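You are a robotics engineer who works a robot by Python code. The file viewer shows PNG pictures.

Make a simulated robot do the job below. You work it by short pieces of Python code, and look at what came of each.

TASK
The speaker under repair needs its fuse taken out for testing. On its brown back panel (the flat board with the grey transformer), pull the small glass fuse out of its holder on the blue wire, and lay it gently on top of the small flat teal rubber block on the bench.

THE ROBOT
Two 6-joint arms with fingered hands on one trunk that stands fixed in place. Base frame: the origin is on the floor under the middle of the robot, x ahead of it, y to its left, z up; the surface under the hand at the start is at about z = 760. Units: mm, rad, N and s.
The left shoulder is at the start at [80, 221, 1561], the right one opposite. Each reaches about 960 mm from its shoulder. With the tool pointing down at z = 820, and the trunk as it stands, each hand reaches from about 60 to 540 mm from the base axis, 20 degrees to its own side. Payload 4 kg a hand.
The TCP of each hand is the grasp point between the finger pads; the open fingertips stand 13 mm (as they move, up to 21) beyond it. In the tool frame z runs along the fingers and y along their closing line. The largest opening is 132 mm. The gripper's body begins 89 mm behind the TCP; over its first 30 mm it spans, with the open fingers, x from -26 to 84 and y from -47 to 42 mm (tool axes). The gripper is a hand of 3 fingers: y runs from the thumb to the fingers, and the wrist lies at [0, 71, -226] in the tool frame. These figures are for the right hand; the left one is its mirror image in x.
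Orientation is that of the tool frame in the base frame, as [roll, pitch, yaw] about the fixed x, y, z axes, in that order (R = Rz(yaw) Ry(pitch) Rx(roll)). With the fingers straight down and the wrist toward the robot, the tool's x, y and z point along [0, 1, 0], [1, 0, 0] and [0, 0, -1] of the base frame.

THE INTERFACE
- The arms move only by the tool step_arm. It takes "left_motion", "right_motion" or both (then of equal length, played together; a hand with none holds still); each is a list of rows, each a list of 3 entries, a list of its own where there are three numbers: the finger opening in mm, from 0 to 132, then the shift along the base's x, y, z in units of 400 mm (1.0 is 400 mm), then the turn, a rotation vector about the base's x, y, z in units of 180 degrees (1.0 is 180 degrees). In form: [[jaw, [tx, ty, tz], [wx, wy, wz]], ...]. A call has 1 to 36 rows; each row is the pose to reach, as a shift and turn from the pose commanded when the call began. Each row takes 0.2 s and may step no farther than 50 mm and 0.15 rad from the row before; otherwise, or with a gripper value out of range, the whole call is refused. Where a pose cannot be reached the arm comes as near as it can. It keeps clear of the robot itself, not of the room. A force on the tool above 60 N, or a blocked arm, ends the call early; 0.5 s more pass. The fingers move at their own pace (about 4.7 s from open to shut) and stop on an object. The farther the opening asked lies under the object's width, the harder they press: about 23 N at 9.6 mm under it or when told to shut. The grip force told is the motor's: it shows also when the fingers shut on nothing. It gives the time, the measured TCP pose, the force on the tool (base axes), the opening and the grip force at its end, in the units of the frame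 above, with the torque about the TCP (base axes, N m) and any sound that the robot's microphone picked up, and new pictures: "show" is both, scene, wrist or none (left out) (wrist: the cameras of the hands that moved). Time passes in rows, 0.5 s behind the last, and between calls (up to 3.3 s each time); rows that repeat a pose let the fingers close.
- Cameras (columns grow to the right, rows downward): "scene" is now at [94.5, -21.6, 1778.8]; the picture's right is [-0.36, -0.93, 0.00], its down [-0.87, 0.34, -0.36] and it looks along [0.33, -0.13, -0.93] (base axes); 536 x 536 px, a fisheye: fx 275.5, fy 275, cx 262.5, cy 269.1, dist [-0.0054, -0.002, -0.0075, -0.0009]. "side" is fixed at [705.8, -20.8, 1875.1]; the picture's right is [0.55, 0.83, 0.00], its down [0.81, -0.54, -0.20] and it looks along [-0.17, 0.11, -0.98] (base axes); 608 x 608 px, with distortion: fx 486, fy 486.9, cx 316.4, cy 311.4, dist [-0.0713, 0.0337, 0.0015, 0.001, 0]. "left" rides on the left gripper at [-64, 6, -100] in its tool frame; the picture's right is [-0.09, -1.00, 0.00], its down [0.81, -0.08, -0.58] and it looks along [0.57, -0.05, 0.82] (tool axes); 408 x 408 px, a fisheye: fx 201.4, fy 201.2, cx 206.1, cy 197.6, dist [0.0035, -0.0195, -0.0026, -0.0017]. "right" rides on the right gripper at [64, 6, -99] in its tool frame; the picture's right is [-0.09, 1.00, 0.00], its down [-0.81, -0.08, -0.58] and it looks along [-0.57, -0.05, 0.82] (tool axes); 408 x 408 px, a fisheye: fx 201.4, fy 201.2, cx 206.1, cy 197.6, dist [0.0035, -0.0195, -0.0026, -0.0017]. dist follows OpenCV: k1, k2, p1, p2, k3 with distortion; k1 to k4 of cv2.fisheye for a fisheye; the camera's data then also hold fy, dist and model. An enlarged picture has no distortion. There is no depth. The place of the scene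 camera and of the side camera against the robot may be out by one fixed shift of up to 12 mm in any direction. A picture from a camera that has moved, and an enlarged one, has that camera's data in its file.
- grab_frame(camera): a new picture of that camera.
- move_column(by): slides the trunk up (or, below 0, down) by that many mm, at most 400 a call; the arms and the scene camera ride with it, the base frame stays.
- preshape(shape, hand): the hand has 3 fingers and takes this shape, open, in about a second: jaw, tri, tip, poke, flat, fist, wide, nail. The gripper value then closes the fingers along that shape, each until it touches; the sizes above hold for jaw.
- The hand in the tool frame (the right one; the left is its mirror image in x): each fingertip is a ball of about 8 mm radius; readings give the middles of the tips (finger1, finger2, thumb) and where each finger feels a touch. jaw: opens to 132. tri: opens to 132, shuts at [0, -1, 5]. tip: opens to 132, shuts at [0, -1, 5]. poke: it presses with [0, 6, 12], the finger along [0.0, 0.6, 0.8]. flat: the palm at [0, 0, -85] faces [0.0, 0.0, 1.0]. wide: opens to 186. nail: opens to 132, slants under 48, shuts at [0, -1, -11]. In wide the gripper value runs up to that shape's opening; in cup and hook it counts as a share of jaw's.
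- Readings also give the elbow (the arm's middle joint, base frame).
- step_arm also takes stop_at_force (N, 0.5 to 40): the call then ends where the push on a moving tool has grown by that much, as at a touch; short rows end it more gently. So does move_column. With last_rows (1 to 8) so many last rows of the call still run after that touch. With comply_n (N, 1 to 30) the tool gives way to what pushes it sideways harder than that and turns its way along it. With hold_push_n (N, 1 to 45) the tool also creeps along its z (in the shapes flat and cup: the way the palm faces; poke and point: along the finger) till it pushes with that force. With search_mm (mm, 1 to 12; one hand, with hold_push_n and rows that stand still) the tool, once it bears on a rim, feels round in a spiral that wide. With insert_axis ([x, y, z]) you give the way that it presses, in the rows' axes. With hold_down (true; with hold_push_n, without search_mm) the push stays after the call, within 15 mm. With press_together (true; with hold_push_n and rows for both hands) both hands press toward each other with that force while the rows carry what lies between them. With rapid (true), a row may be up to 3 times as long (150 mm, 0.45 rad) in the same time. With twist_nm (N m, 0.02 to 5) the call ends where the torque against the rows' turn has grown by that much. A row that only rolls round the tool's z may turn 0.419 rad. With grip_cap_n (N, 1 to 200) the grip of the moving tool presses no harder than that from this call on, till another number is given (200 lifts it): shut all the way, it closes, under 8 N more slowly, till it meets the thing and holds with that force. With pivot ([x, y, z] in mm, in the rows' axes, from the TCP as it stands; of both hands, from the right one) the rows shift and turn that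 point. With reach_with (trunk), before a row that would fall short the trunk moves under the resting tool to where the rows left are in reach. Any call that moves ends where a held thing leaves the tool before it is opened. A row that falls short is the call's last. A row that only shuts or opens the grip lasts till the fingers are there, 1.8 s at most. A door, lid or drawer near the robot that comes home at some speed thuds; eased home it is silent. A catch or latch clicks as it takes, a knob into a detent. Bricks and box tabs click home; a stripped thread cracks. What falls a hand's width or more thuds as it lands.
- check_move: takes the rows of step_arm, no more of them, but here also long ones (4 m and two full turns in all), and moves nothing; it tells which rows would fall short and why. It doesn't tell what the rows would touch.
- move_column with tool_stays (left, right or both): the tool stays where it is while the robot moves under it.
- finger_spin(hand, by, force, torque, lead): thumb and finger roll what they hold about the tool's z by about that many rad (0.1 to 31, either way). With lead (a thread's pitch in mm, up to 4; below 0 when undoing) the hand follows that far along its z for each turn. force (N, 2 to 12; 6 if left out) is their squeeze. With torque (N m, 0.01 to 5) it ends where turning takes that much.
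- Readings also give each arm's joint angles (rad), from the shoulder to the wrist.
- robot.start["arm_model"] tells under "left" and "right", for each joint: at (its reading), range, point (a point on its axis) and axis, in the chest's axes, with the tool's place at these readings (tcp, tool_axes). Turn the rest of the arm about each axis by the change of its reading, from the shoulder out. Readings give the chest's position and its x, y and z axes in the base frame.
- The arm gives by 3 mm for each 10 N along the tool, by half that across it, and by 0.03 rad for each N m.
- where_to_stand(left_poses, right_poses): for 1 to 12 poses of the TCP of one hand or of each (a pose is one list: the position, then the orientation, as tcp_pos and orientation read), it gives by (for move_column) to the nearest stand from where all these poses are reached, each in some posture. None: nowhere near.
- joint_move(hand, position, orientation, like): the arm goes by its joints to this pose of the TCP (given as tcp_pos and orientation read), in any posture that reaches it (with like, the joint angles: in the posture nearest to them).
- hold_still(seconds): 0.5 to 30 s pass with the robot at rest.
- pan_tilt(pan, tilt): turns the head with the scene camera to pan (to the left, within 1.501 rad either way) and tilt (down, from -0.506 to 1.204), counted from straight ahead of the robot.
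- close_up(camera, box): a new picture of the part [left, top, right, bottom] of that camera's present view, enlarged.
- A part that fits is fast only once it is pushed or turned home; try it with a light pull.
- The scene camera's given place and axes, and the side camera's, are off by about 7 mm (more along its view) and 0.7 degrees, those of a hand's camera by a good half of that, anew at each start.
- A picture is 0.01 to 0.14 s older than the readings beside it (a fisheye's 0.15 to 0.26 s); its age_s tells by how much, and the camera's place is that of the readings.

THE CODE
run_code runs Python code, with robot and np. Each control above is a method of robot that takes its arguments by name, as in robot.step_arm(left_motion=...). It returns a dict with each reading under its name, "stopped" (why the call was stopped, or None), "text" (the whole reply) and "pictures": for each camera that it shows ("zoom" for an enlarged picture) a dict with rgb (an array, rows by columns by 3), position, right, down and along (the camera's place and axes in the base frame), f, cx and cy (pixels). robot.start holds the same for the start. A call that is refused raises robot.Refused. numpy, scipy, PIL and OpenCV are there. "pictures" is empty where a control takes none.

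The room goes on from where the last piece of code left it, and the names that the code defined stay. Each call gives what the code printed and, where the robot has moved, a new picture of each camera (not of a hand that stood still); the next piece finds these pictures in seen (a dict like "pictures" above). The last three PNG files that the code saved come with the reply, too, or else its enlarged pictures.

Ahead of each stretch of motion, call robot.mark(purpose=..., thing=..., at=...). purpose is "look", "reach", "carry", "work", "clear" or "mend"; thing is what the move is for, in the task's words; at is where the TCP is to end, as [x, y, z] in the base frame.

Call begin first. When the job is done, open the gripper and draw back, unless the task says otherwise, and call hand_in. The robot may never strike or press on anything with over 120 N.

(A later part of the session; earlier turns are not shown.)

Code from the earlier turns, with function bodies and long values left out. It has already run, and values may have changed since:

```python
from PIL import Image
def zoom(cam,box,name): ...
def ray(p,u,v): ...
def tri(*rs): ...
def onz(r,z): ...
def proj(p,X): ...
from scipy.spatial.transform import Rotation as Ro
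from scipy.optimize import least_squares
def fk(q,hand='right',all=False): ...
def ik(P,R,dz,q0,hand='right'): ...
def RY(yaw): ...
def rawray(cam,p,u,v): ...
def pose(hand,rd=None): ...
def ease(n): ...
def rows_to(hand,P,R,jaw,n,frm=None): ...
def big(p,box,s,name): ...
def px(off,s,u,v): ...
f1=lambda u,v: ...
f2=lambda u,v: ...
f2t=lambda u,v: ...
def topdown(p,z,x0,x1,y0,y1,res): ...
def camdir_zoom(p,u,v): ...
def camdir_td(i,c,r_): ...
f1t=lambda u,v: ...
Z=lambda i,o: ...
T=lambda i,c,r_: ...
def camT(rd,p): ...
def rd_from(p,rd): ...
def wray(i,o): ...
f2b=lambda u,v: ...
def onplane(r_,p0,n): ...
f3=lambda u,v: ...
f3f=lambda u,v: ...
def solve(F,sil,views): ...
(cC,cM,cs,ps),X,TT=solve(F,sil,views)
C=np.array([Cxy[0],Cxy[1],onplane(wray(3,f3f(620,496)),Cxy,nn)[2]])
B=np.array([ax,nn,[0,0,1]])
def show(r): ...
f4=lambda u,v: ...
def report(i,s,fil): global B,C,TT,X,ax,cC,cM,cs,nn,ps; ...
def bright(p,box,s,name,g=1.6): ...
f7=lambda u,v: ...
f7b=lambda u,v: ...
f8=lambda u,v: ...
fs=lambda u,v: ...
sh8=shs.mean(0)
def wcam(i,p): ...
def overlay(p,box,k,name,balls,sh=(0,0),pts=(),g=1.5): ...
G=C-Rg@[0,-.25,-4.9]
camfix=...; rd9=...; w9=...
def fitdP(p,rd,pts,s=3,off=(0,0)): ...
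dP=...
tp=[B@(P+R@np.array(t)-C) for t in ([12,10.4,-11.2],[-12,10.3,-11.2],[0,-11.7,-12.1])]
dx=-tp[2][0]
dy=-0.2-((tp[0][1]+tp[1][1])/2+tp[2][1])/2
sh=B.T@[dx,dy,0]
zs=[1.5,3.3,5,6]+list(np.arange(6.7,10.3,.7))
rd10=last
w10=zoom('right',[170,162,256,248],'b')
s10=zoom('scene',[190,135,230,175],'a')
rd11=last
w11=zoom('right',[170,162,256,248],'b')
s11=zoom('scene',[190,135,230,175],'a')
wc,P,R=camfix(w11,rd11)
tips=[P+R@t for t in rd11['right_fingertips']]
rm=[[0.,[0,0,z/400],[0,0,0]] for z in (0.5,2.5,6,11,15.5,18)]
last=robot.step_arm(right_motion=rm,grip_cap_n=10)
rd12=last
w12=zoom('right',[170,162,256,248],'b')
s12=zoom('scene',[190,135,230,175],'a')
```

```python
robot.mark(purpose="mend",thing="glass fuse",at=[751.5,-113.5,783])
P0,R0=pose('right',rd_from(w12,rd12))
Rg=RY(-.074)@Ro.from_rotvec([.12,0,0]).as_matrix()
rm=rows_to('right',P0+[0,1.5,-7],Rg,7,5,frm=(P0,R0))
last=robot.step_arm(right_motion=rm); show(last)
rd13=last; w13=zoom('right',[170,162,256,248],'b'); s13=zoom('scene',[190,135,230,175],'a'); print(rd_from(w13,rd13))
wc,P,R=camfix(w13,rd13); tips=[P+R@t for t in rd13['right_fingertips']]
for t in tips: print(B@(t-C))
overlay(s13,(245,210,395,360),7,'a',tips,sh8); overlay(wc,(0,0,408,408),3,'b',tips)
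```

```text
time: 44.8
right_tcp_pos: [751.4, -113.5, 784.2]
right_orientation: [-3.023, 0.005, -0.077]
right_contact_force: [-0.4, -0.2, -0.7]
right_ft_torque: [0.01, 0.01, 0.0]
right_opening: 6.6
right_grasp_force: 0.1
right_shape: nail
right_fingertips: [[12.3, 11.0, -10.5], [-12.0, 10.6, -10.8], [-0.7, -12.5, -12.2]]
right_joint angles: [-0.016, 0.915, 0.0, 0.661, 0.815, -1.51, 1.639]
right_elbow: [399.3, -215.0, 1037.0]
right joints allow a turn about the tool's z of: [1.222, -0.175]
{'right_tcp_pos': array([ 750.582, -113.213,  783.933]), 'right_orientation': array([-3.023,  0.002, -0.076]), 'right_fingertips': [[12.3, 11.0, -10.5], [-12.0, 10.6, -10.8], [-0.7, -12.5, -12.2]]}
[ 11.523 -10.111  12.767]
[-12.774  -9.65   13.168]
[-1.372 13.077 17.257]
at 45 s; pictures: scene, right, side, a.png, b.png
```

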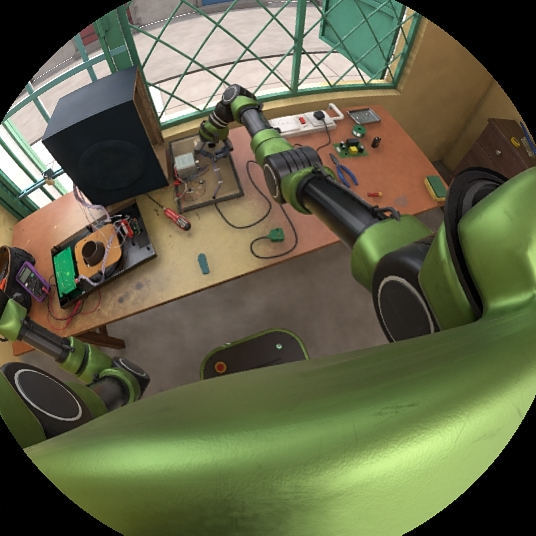

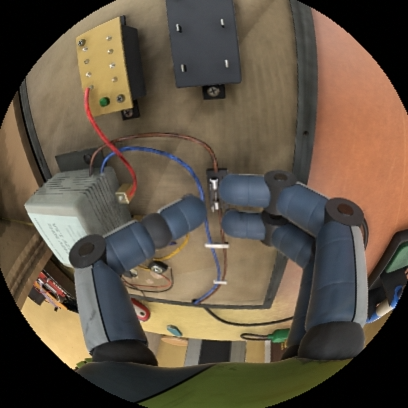

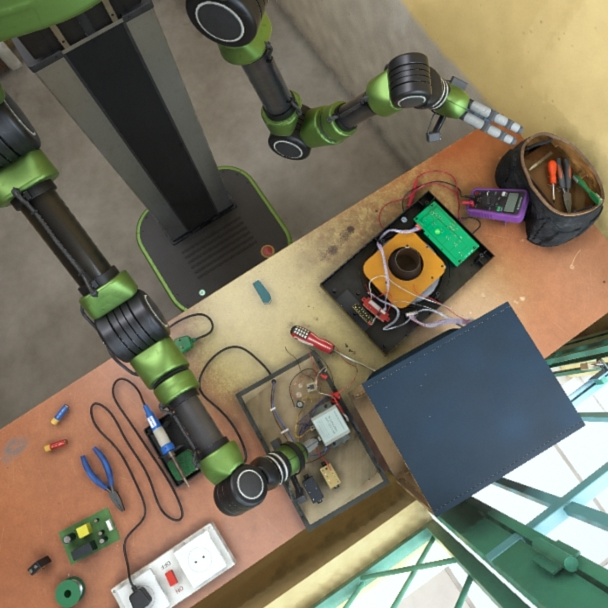

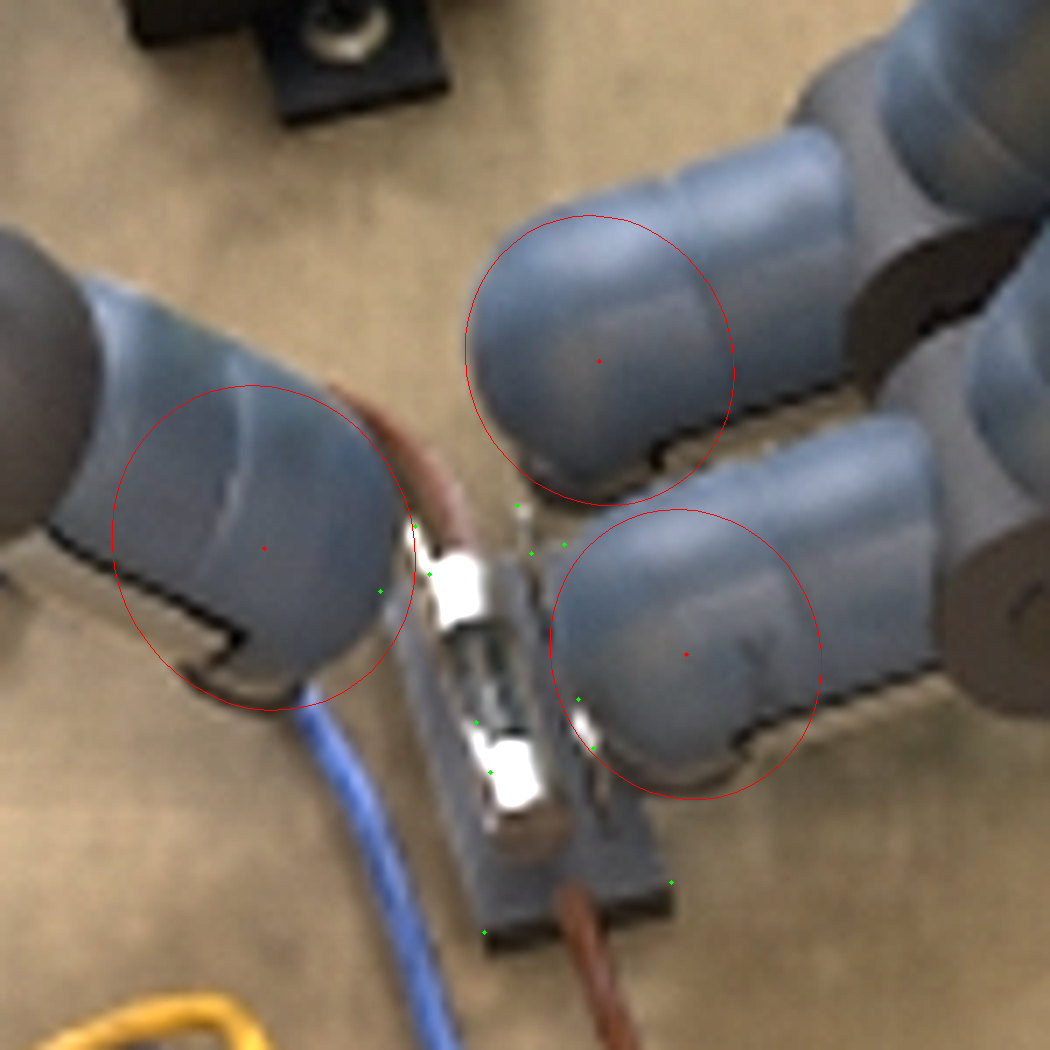

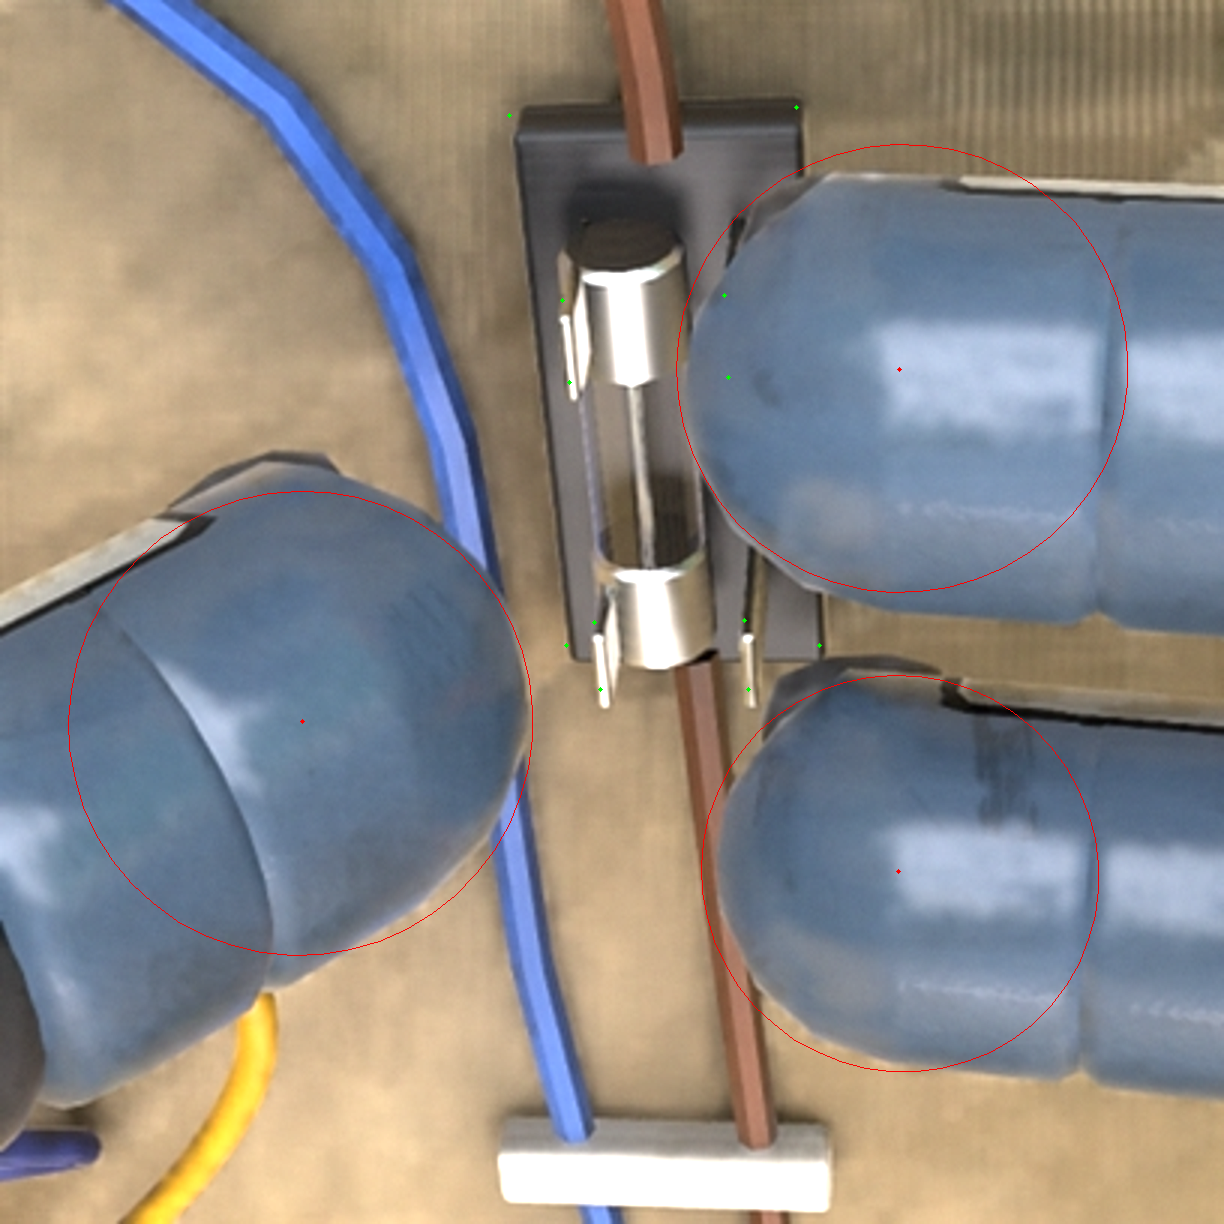

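```python
robot.mark(purpose="mend",thing="glass fuse",at=[751.5,-114.7,775])
P0,R0=pose('right',rd_from(w13,rd13)); w=R0[:,0]*-.028
zs=[1,2.7,4.5,6,7]+list(np.arange(7.7,11.5,.7))
rm=[[3.5,[0,-1.4*min(1,(i+1)/3)/400,-z/400],(w*min(1,(i+1)/3)/np.pi).tolist()] for i,z in enumerate(zs)]
last=robot.step_arm(right_motion=rm,stop_at_force=3.5); show(last)
rd14=last; w14=zoom('right',[170,162,256,248],'b'); s14=zoom('scene',[190,135,230,175],'a'); print(rd_from(w14,rd14))
wc,P,R=camfix(w14,rd14); tips=[P+R@t for t in rd14['right_fingertips']]
for t in tips: print(B@(t-C))
overlay(s14,(245,210,395,360),7,'a',tips,sh8); overlay(wc,(0,0,408,408),3,'b',tips)
```

```text
time: 47.8
right_tcp_pos: [752.6, -114.7, 774.8]
right_orientation: [-3.053, 0.005, -0.077]
right_contact_force: [-1.0, 1.0, 0.8]
right_ft_torque: [0.01, 0.01, 0.02]
right_opening: 4.0
right_grasp_force: 0.0
right_shape: nail
right_fingertips: [[10.9, 9.8, -11.2], [-12.3, 10.4, -11.7], [-0.5, -11.2, -12.2]]
right_joint angles: [-0.023, 0.93, 0.0, 0.613, 0.787, -1.484, 1.623]
right_elbow: [403.5, -213.3, 1043.0]
right joints allow a turn about the tool's z of: [1.222, -0.175]
stopped in row 11 (right hand): the force on the tool changed by as much as was asked; the commanded pose now lies on the row's line, as far along as the tool got
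{'right_tcp_pos': array([ 751.596, -115.083,  775.568]), 'right_orientation': array([-3.054,  0.004, -0.077]), 'right_fingertips': [[10.9, 9.8, -11.2], [-12.3, 10.4, -11.7], [-0.5, -11.2, -12.2]]}
[ 11.283 -10.495   5.552]
[-11.918 -11.014   6.095]
[ 0.005 10.396  8.44 ]
at 48 s; pictures: scene, right, side, a.png, b.png
```

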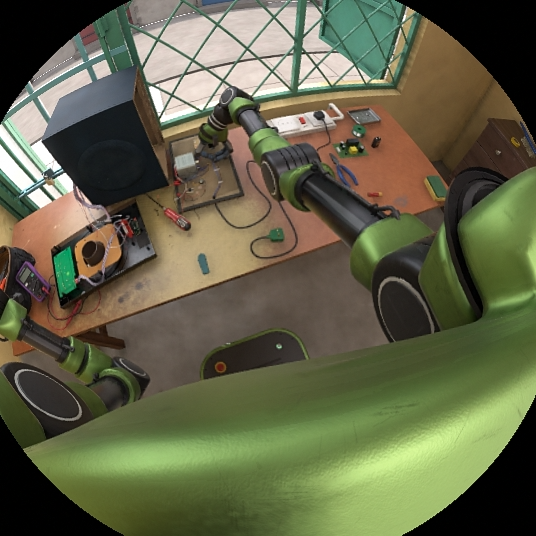

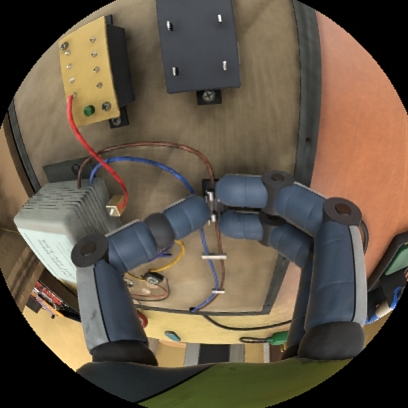

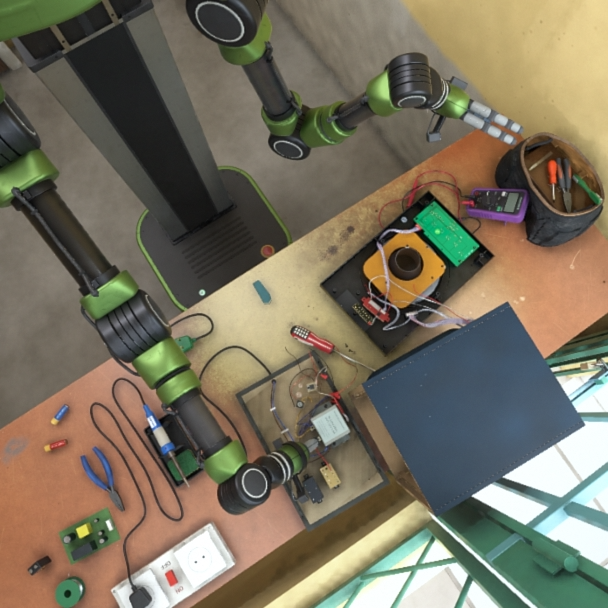

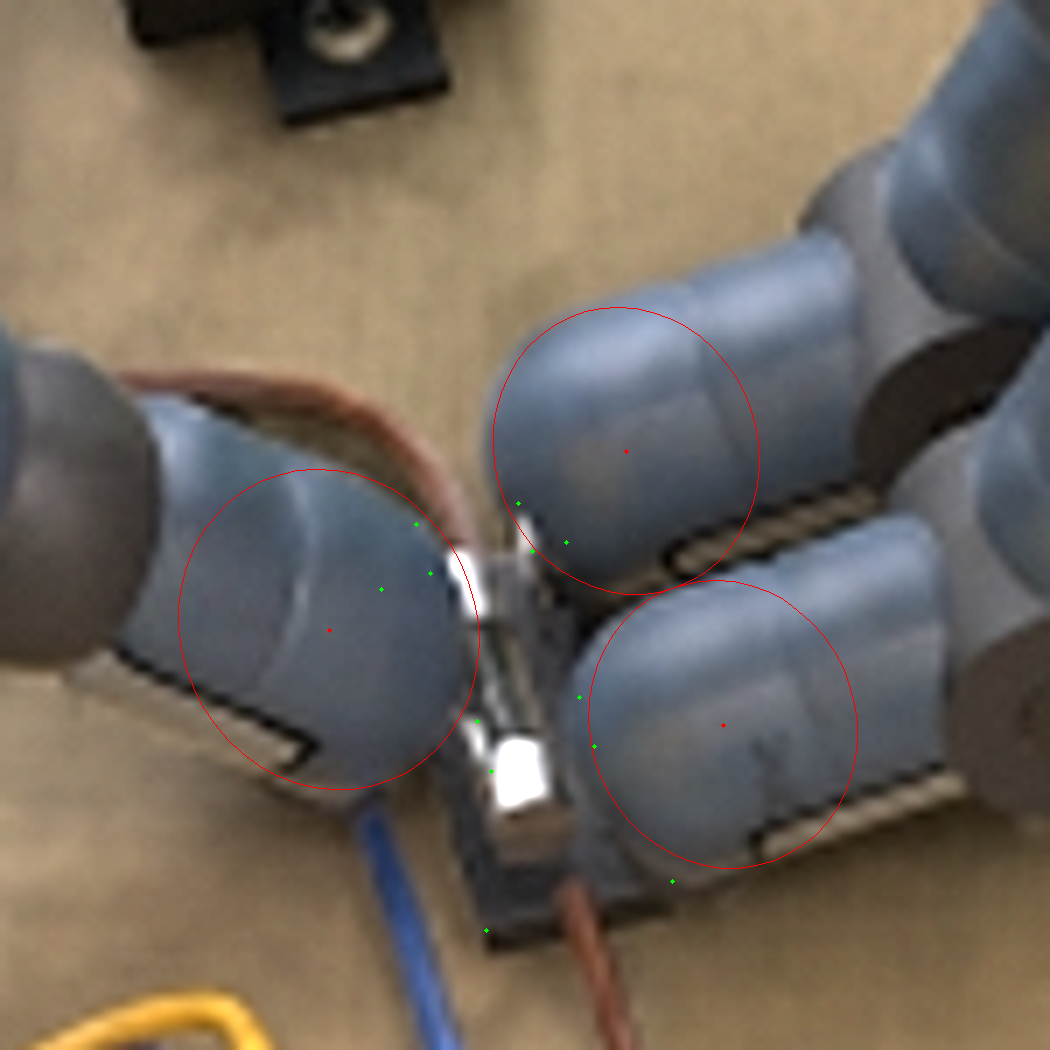

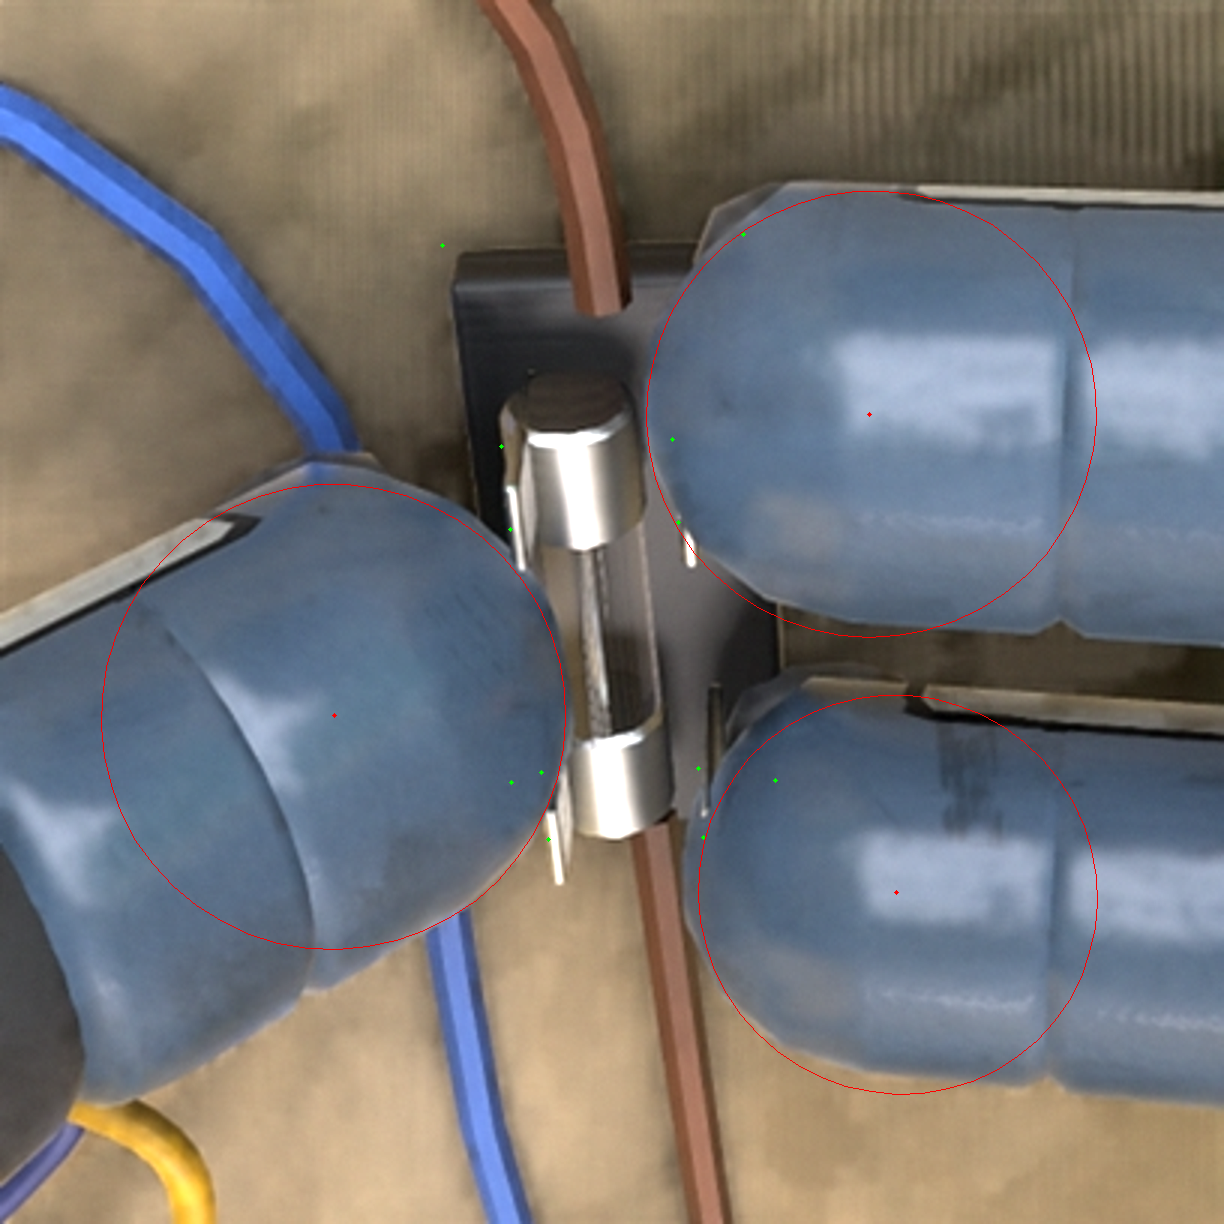

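```python
robot.mark(purpose="mend",thing="glass fuse",at=[751.5,-114.7,783])
rm=[[3.5,[-.9/400,0.2/400,0],[0,0,0]]]*2+[[0.,[-.9/400,0.3/400,0],[0,0,0]]]*4
last=robot.step_arm(right_motion=rm,hold_push_n=4,grip_cap_n=5); show(last)
rd15=last; w15=zoom('right',[170,162,256,248],'b'); s15=zoom('scene',[190,135,230,175],'a')
bright(s15,(245,200,395,360),7,'c',1.5)
if last.get('right_touch') and all(t is not None for t in last['right_touch']):
    last=robot.step_arm(right_motion=[[0.,[0,0,z/400],[0,0,0]] for z in (3,7,9)]); show(last)
rd16=last; w16=zoom('right',[170,162,256,248],'b'); s16=zoom('scene',[190,135,230,175],'a'); print(rd_from(w16,rd16))
bright(s16,(245,200,395,360),7,'a',1.5); bright(w16,(0,0,408,408),3,'b',1.5)
```

```text
time: 49.6
right_tcp_pos: [749.8, -114.5, 774.8]
right_orientation: [-3.053, 0.004, -0.077]
right_contact_force: [0.3, 0.0, 3.6]
right_mean force: [1.05, -0.35, 3.36]
right_ft_torque: [-0.03, -0.01, -0.02]
right_opening: 0.0
right_grasp_force: 4.7
right_shape: nail
right_fingertips: [[11.9, 6.7, -11.2], [-11.9, 7.5, -11.9], [-0.4, -7.8, -12.3]]
right_touch: [[9.9, 5.4, -5.4], [-10.4, 4.3, -4.3], [1.3, -3.5, -5.3]]
right_joint angles: [-0.023, 0.922, 0.0, 0.627, 0.785, -1.485, 1.627]
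right_elbow: [402.3, -212.1, 1040.2]
right joints allow a turn about the tool's z of: [1.222, -0.175]
time: 50.6
right_tcp_pos: [750.4, -114.4, 781.4]
right_orientation: [-3.054, 0.007, -0.074]
right_contact_force: [0.1, 1.2, -0.6]
right_ft_torque: [-0.03, -0.01, 0.02]
right_opening: 0.0
right_grasp_force: 4.8
right_shape: nail
right_fingertips: [[13.0, 6.8, -11.1], [-11.7, 7.4, -11.0], [0.8, -6.2, -12.8]]
right_touch: [[9.9, 2.6, -4.9], [-8.7, 1.6, -4.9], [0.2, -1.7, -6.6]]
right_joint angles: [-0.023, 0.913, 0.0, 0.663, 0.785, -1.508, 1.646]
right_elbow: [401.2, -214.8, 1037.0]
right joints allow a turn about the tool's z of: [1.222, -0.175]
{'right_tcp_pos': array([ 751.159, -115.228,  781.769]), 'right_orientation': array([-3.052,  0.005, -0.075]), 'right_fingertips': [[13.0, 6.8, -11.1], [-11.7, 7.4, -11.0], [0.8, -6.2, -12.8]]}
at 51 s; pictures: scene, right, side, c.png, a.png, b.png
```

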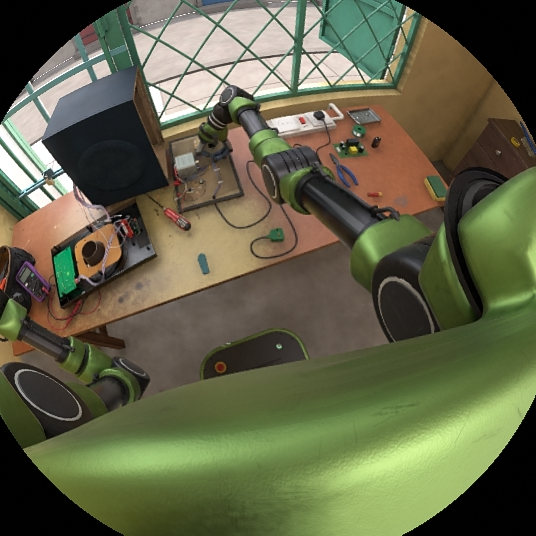

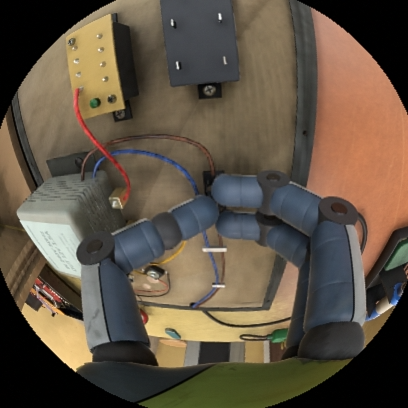

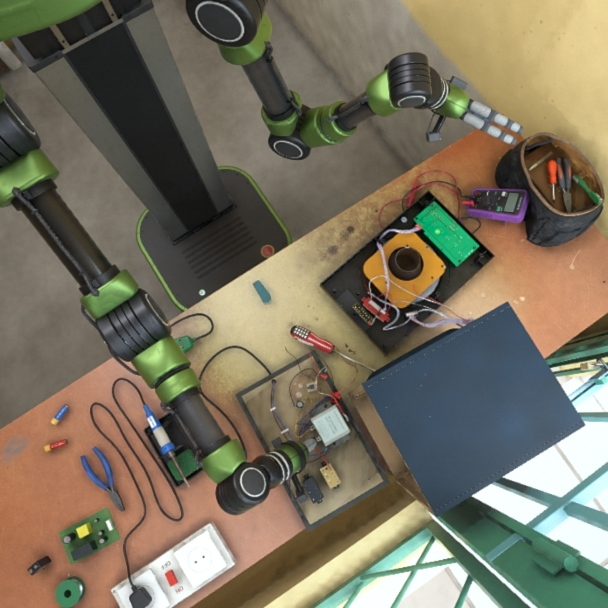

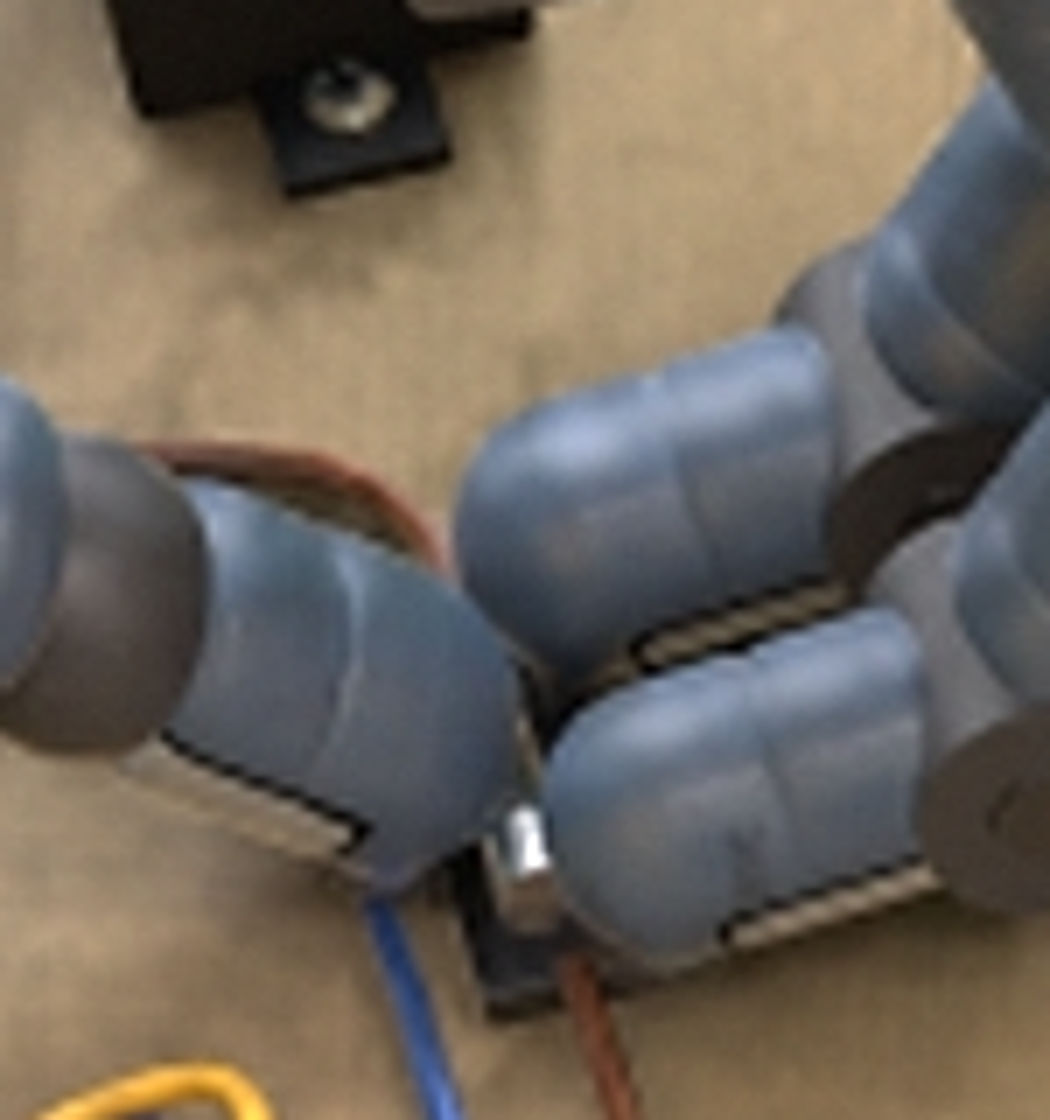

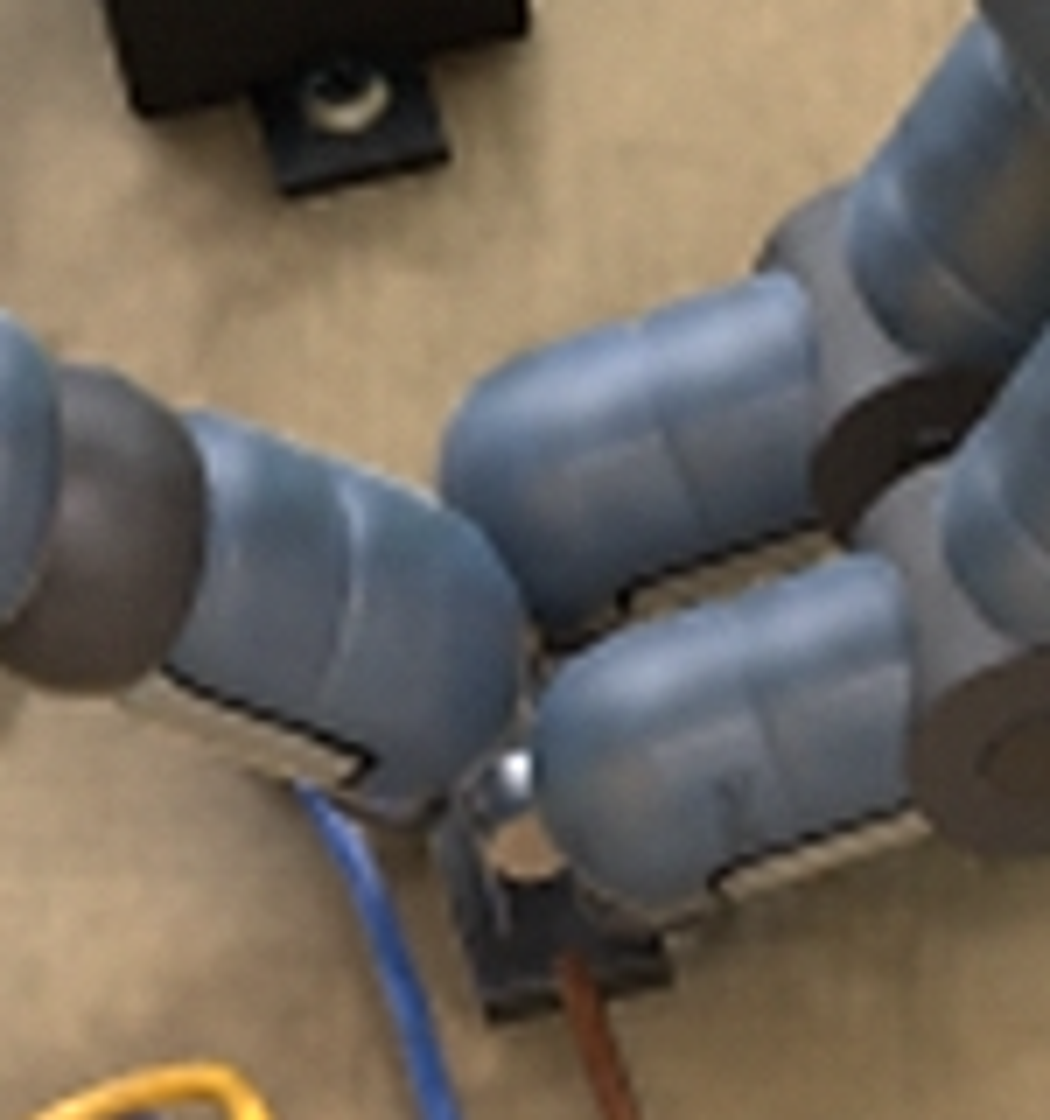

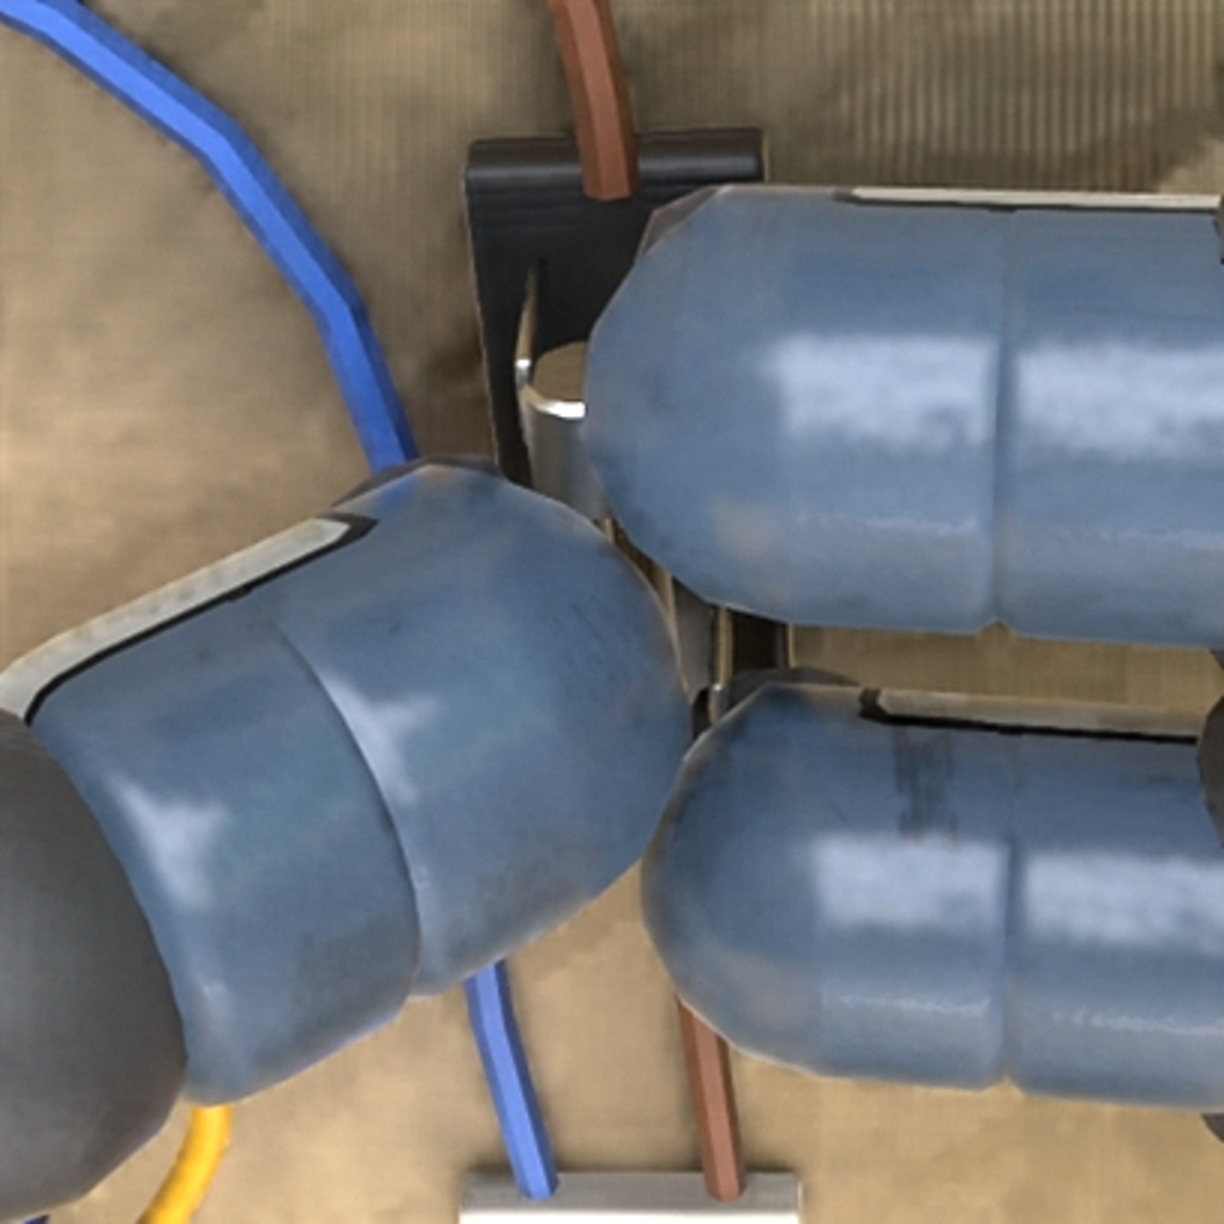

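```python
last=robot.hold_still(seconds=1.5); show(last)
rd17=last; w17=zoom('right',[170,162,256,248],'b'); s17=zoom('scene',[190,135,230,175],'a')
def side(ps_,box,k,name,g=1.7):
    ims=[np.array(Image.fromarray(p['rgb']).crop(box).resize(((box[2]-box[0])*k,(box[3]-box[1])*k),Image.BICUBIC)) for p in ps_]
    Image.fromarray(np.clip(np.hstack(ims)*g,0,255).astype(np.uint8)).save(name+'.png')
sb=zoom('scene',[183,243,223,283],'c')
side([w15,w16,w17],(160,95,250,290),5,'a'); side([s15,s16,s17],(290,285,345,350),8,'b'); big(sb,(140,140,400,400),4,'c')
for k in X:
    if k[0]=='B': print(k,X[k])
```

```text
time: 52.1
right_tcp_pos: [750.6, -114.4, 781.6]
right_orientation: [-3.051, 0.004, -0.076]
right_contact_force: [0.0, 0.4, -0.3]
right_mean force: [-0.17, -0.03, -0.22]
right_ft_torque: [0.03, -0.03, -0.01]
right_opening: 0.0
right_grasp_force: 5.4
right_shape: nail
right_fingertips: [[13.0, 6.8, -11.1], [-12.2, 7.5, -11.4], [-0.1, -7.2, -13.5]]
right_touch: [[7.9, 1.8, -4.6], [-9.2, 1.8, -4.6], [0.5, -2.2, -7.0]]
right_joint angles: [-0.023, 0.915, 0.0, 0.663, 0.785, -1.508, 1.646]
right_elbow: [401.2, -214.8, 1037.0]
Btip [435.761  19.569 766.486]
Bw [427.574   9.264 767.186]
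Bc1 [373.068  13.174 766.544]
Bc2 [373.143  30.178 766.326]
Bc3 [418.129  33.018 766.347]
at 52 s; pictures: scene, side, a.png, b.png, c.png
```

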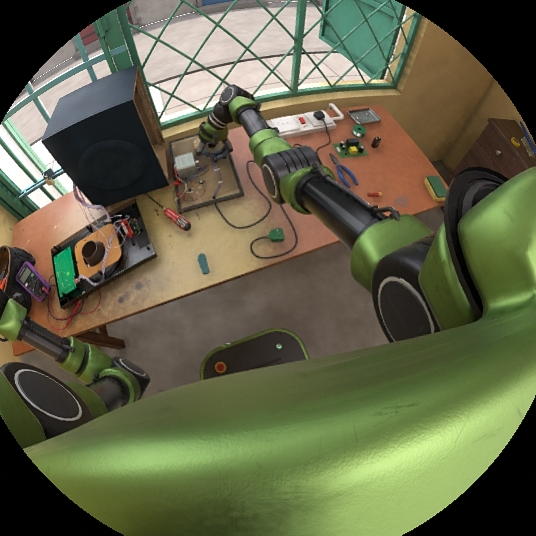

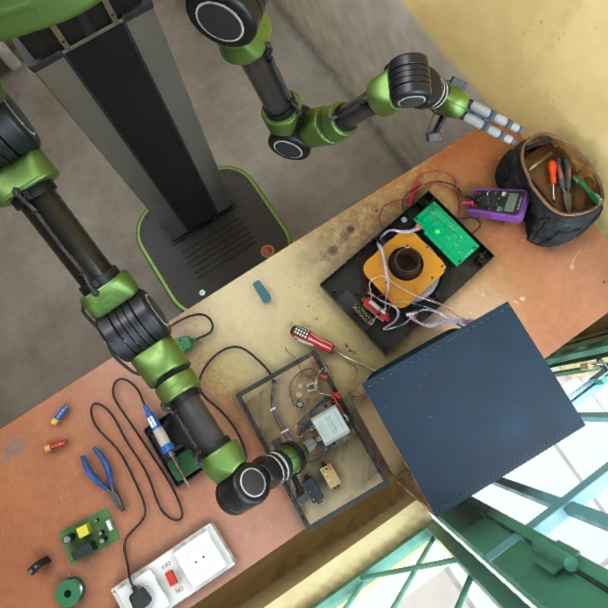

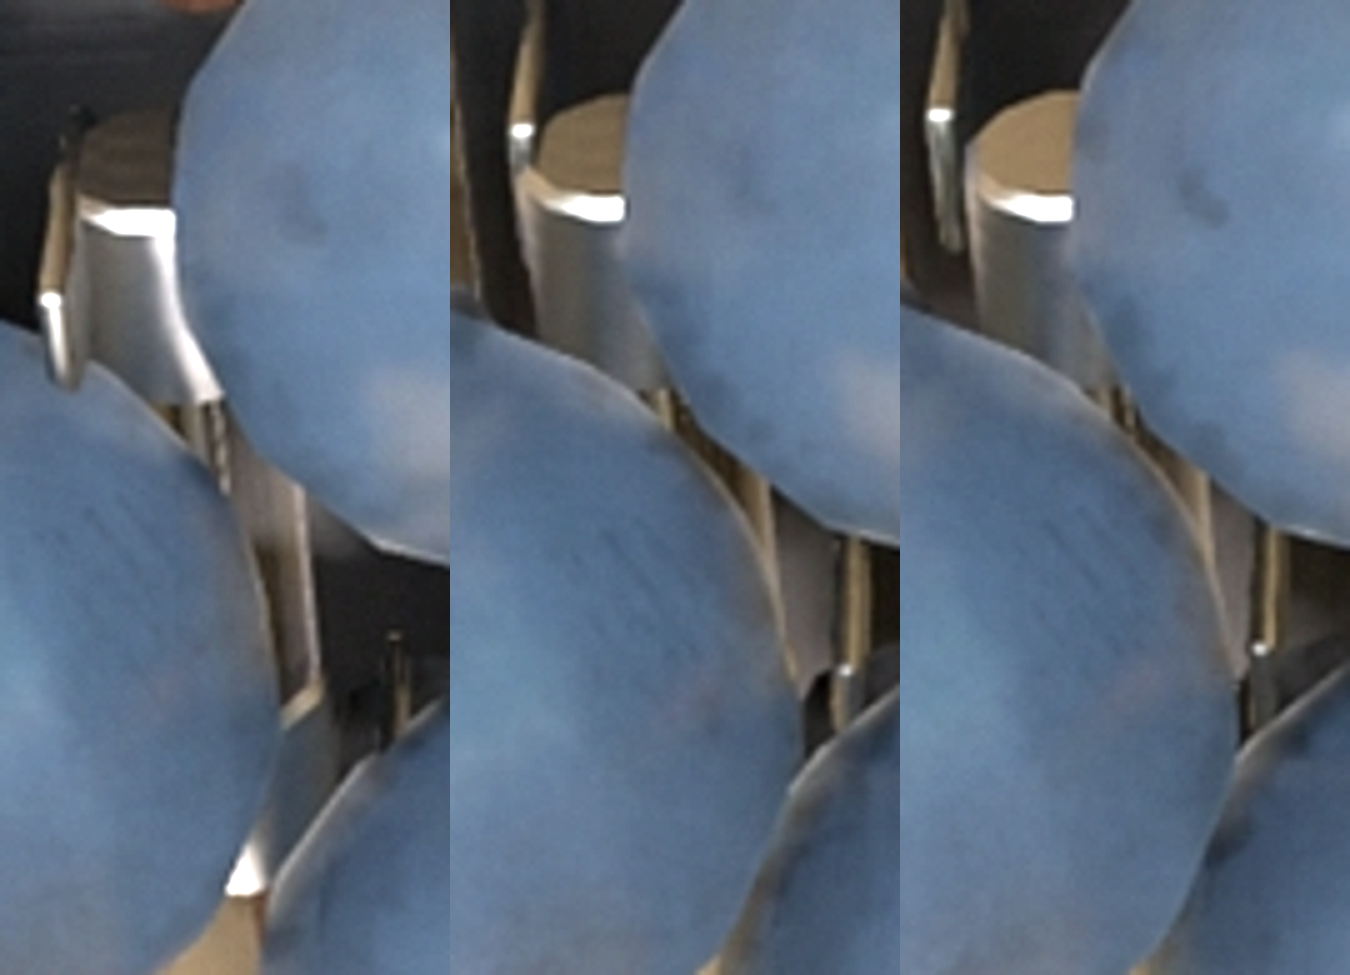

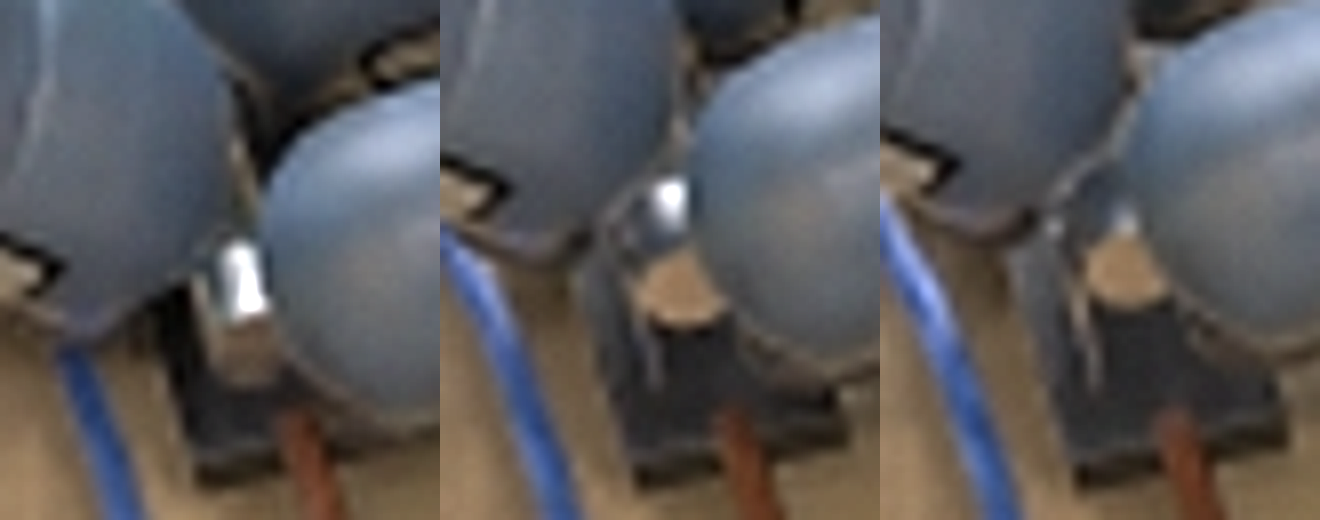

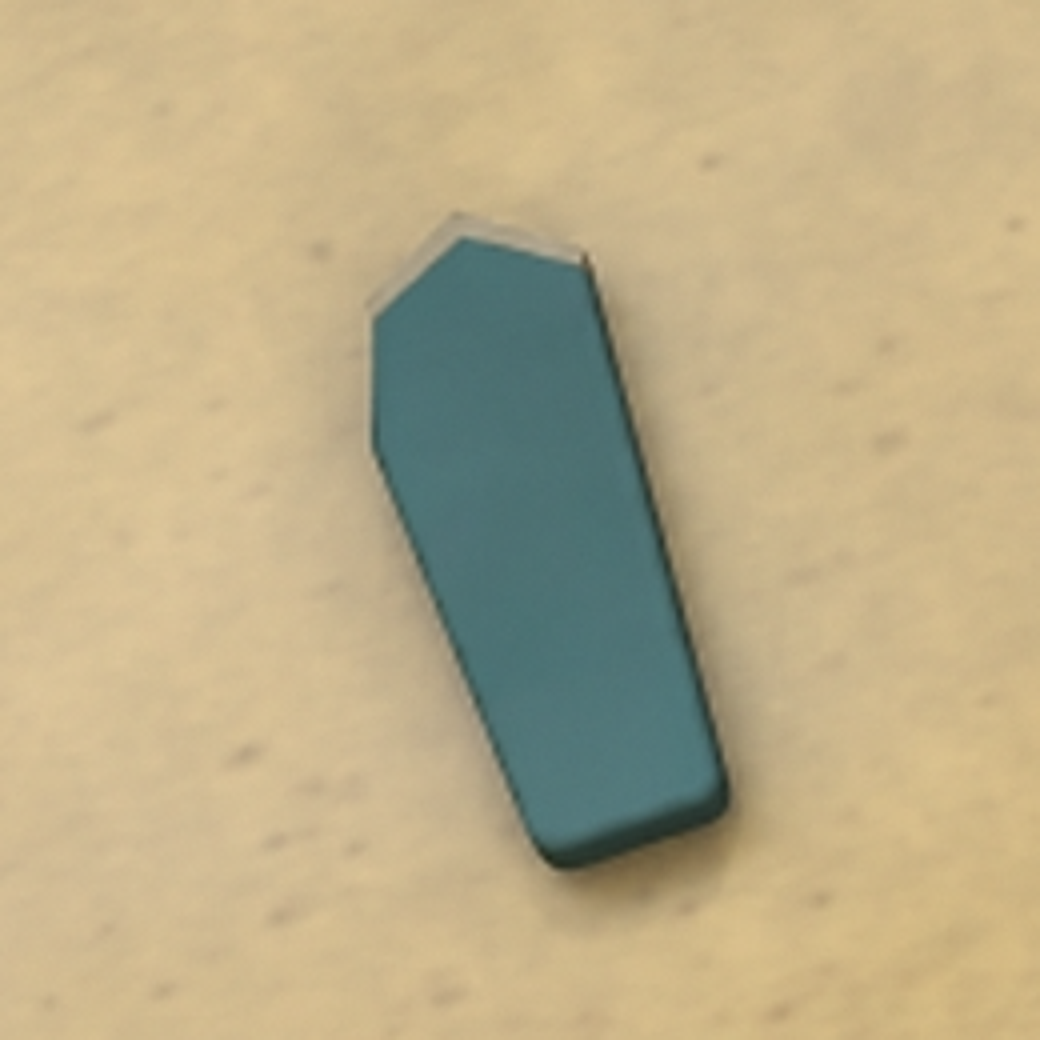

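```python
tgt=np.array([410.5,21.5,782.])
robot.mark(purpose="carry",thing="glass fuse",at=[410.5,21.5,765])
P0,R0=pose('right',rd_from(w17,rd17)); Rb=RY(-.01)@Ro.from_rotvec([.09,0,0]).as_matrix(); w=Ro.from_matrix(Rb@R0.T).as_rotvec()
sm=lambda s:(lambda t:3*t*t-2*t**3)(np.clip(s,0,1))
n=20; rm=[]
for i in range(1,n+1):
    s=sm((i-1)/(n-2)); z=P0[2]+(816-P0[2])*sm(i/5)+(tgt[2]-816)*sm((i-14)/6)
    p=P0+(tgt-P0)*s; p[1]-=18*np.sin(np.pi*s); p[2]=z
    rm.append([0.,((p-P0)/400).tolist(),(w*s/np.pi).tolist()])
ck=robot.check_move(right_motion=rm)['text'];print(ck)
if ck.startswith('every'):
    last=robot.step_arm(right_motion=rm); show(last)
    rd18=last; w18=zoom('right',[150,130,280,260],'b'); s18=zoom('scene',[183,243,223,283],'a'); d18=zoom('side',[235,265,295,325],'c'); print(rd_from(w18,rd18))
    bright(w18,(0,0,408,408),3,'b',1.3)
```

```text
every row is in reach
right fingertips at the last pose, as now bent (base frame): [[422.0, 14.0, 792.0], [398.0, 15.0, 792.0], [410.0, 28.0, 795.0]]
time: 56.5
right_tcp_pos: [409.3, 22.2, 781.4]
right_orientation: [-3.054, -0.005, -0.007]
right_contact_force: [0.3, -0.3, 0.9]
right_ft_torque: [0.0, 0.02, -0.05]
right_opening: 0.0
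right_grasp_force: 3.0
right_shape: nail
right_fingertips: [[12.0, 4.7, -10.5], [-12.7, 5.0, -11.5], [-0.4, -5.0, -12.7]]
right_joint angles: [-0.436, 0.019, 0.0, 2.075, 0.696, -1.66, 2.236]
right_elbow: [120.7, -203.3, 866.2]
right joints allow a turn about the tool's z of: [0.698, -0.524]
{'right_tcp_pos': array([408.971,  23.444, 781.212]), 'right_orientation': array([-3.054, -0.006, -0.006]), 'right_fingertips': [[12.0, 4.7, -10.5], [-12.7, 5.0, -11.5], [-0.4, -5.0, -12.7]]}
at 56 s; pictures: scene, right, side, a.png, c.png, b.png
```

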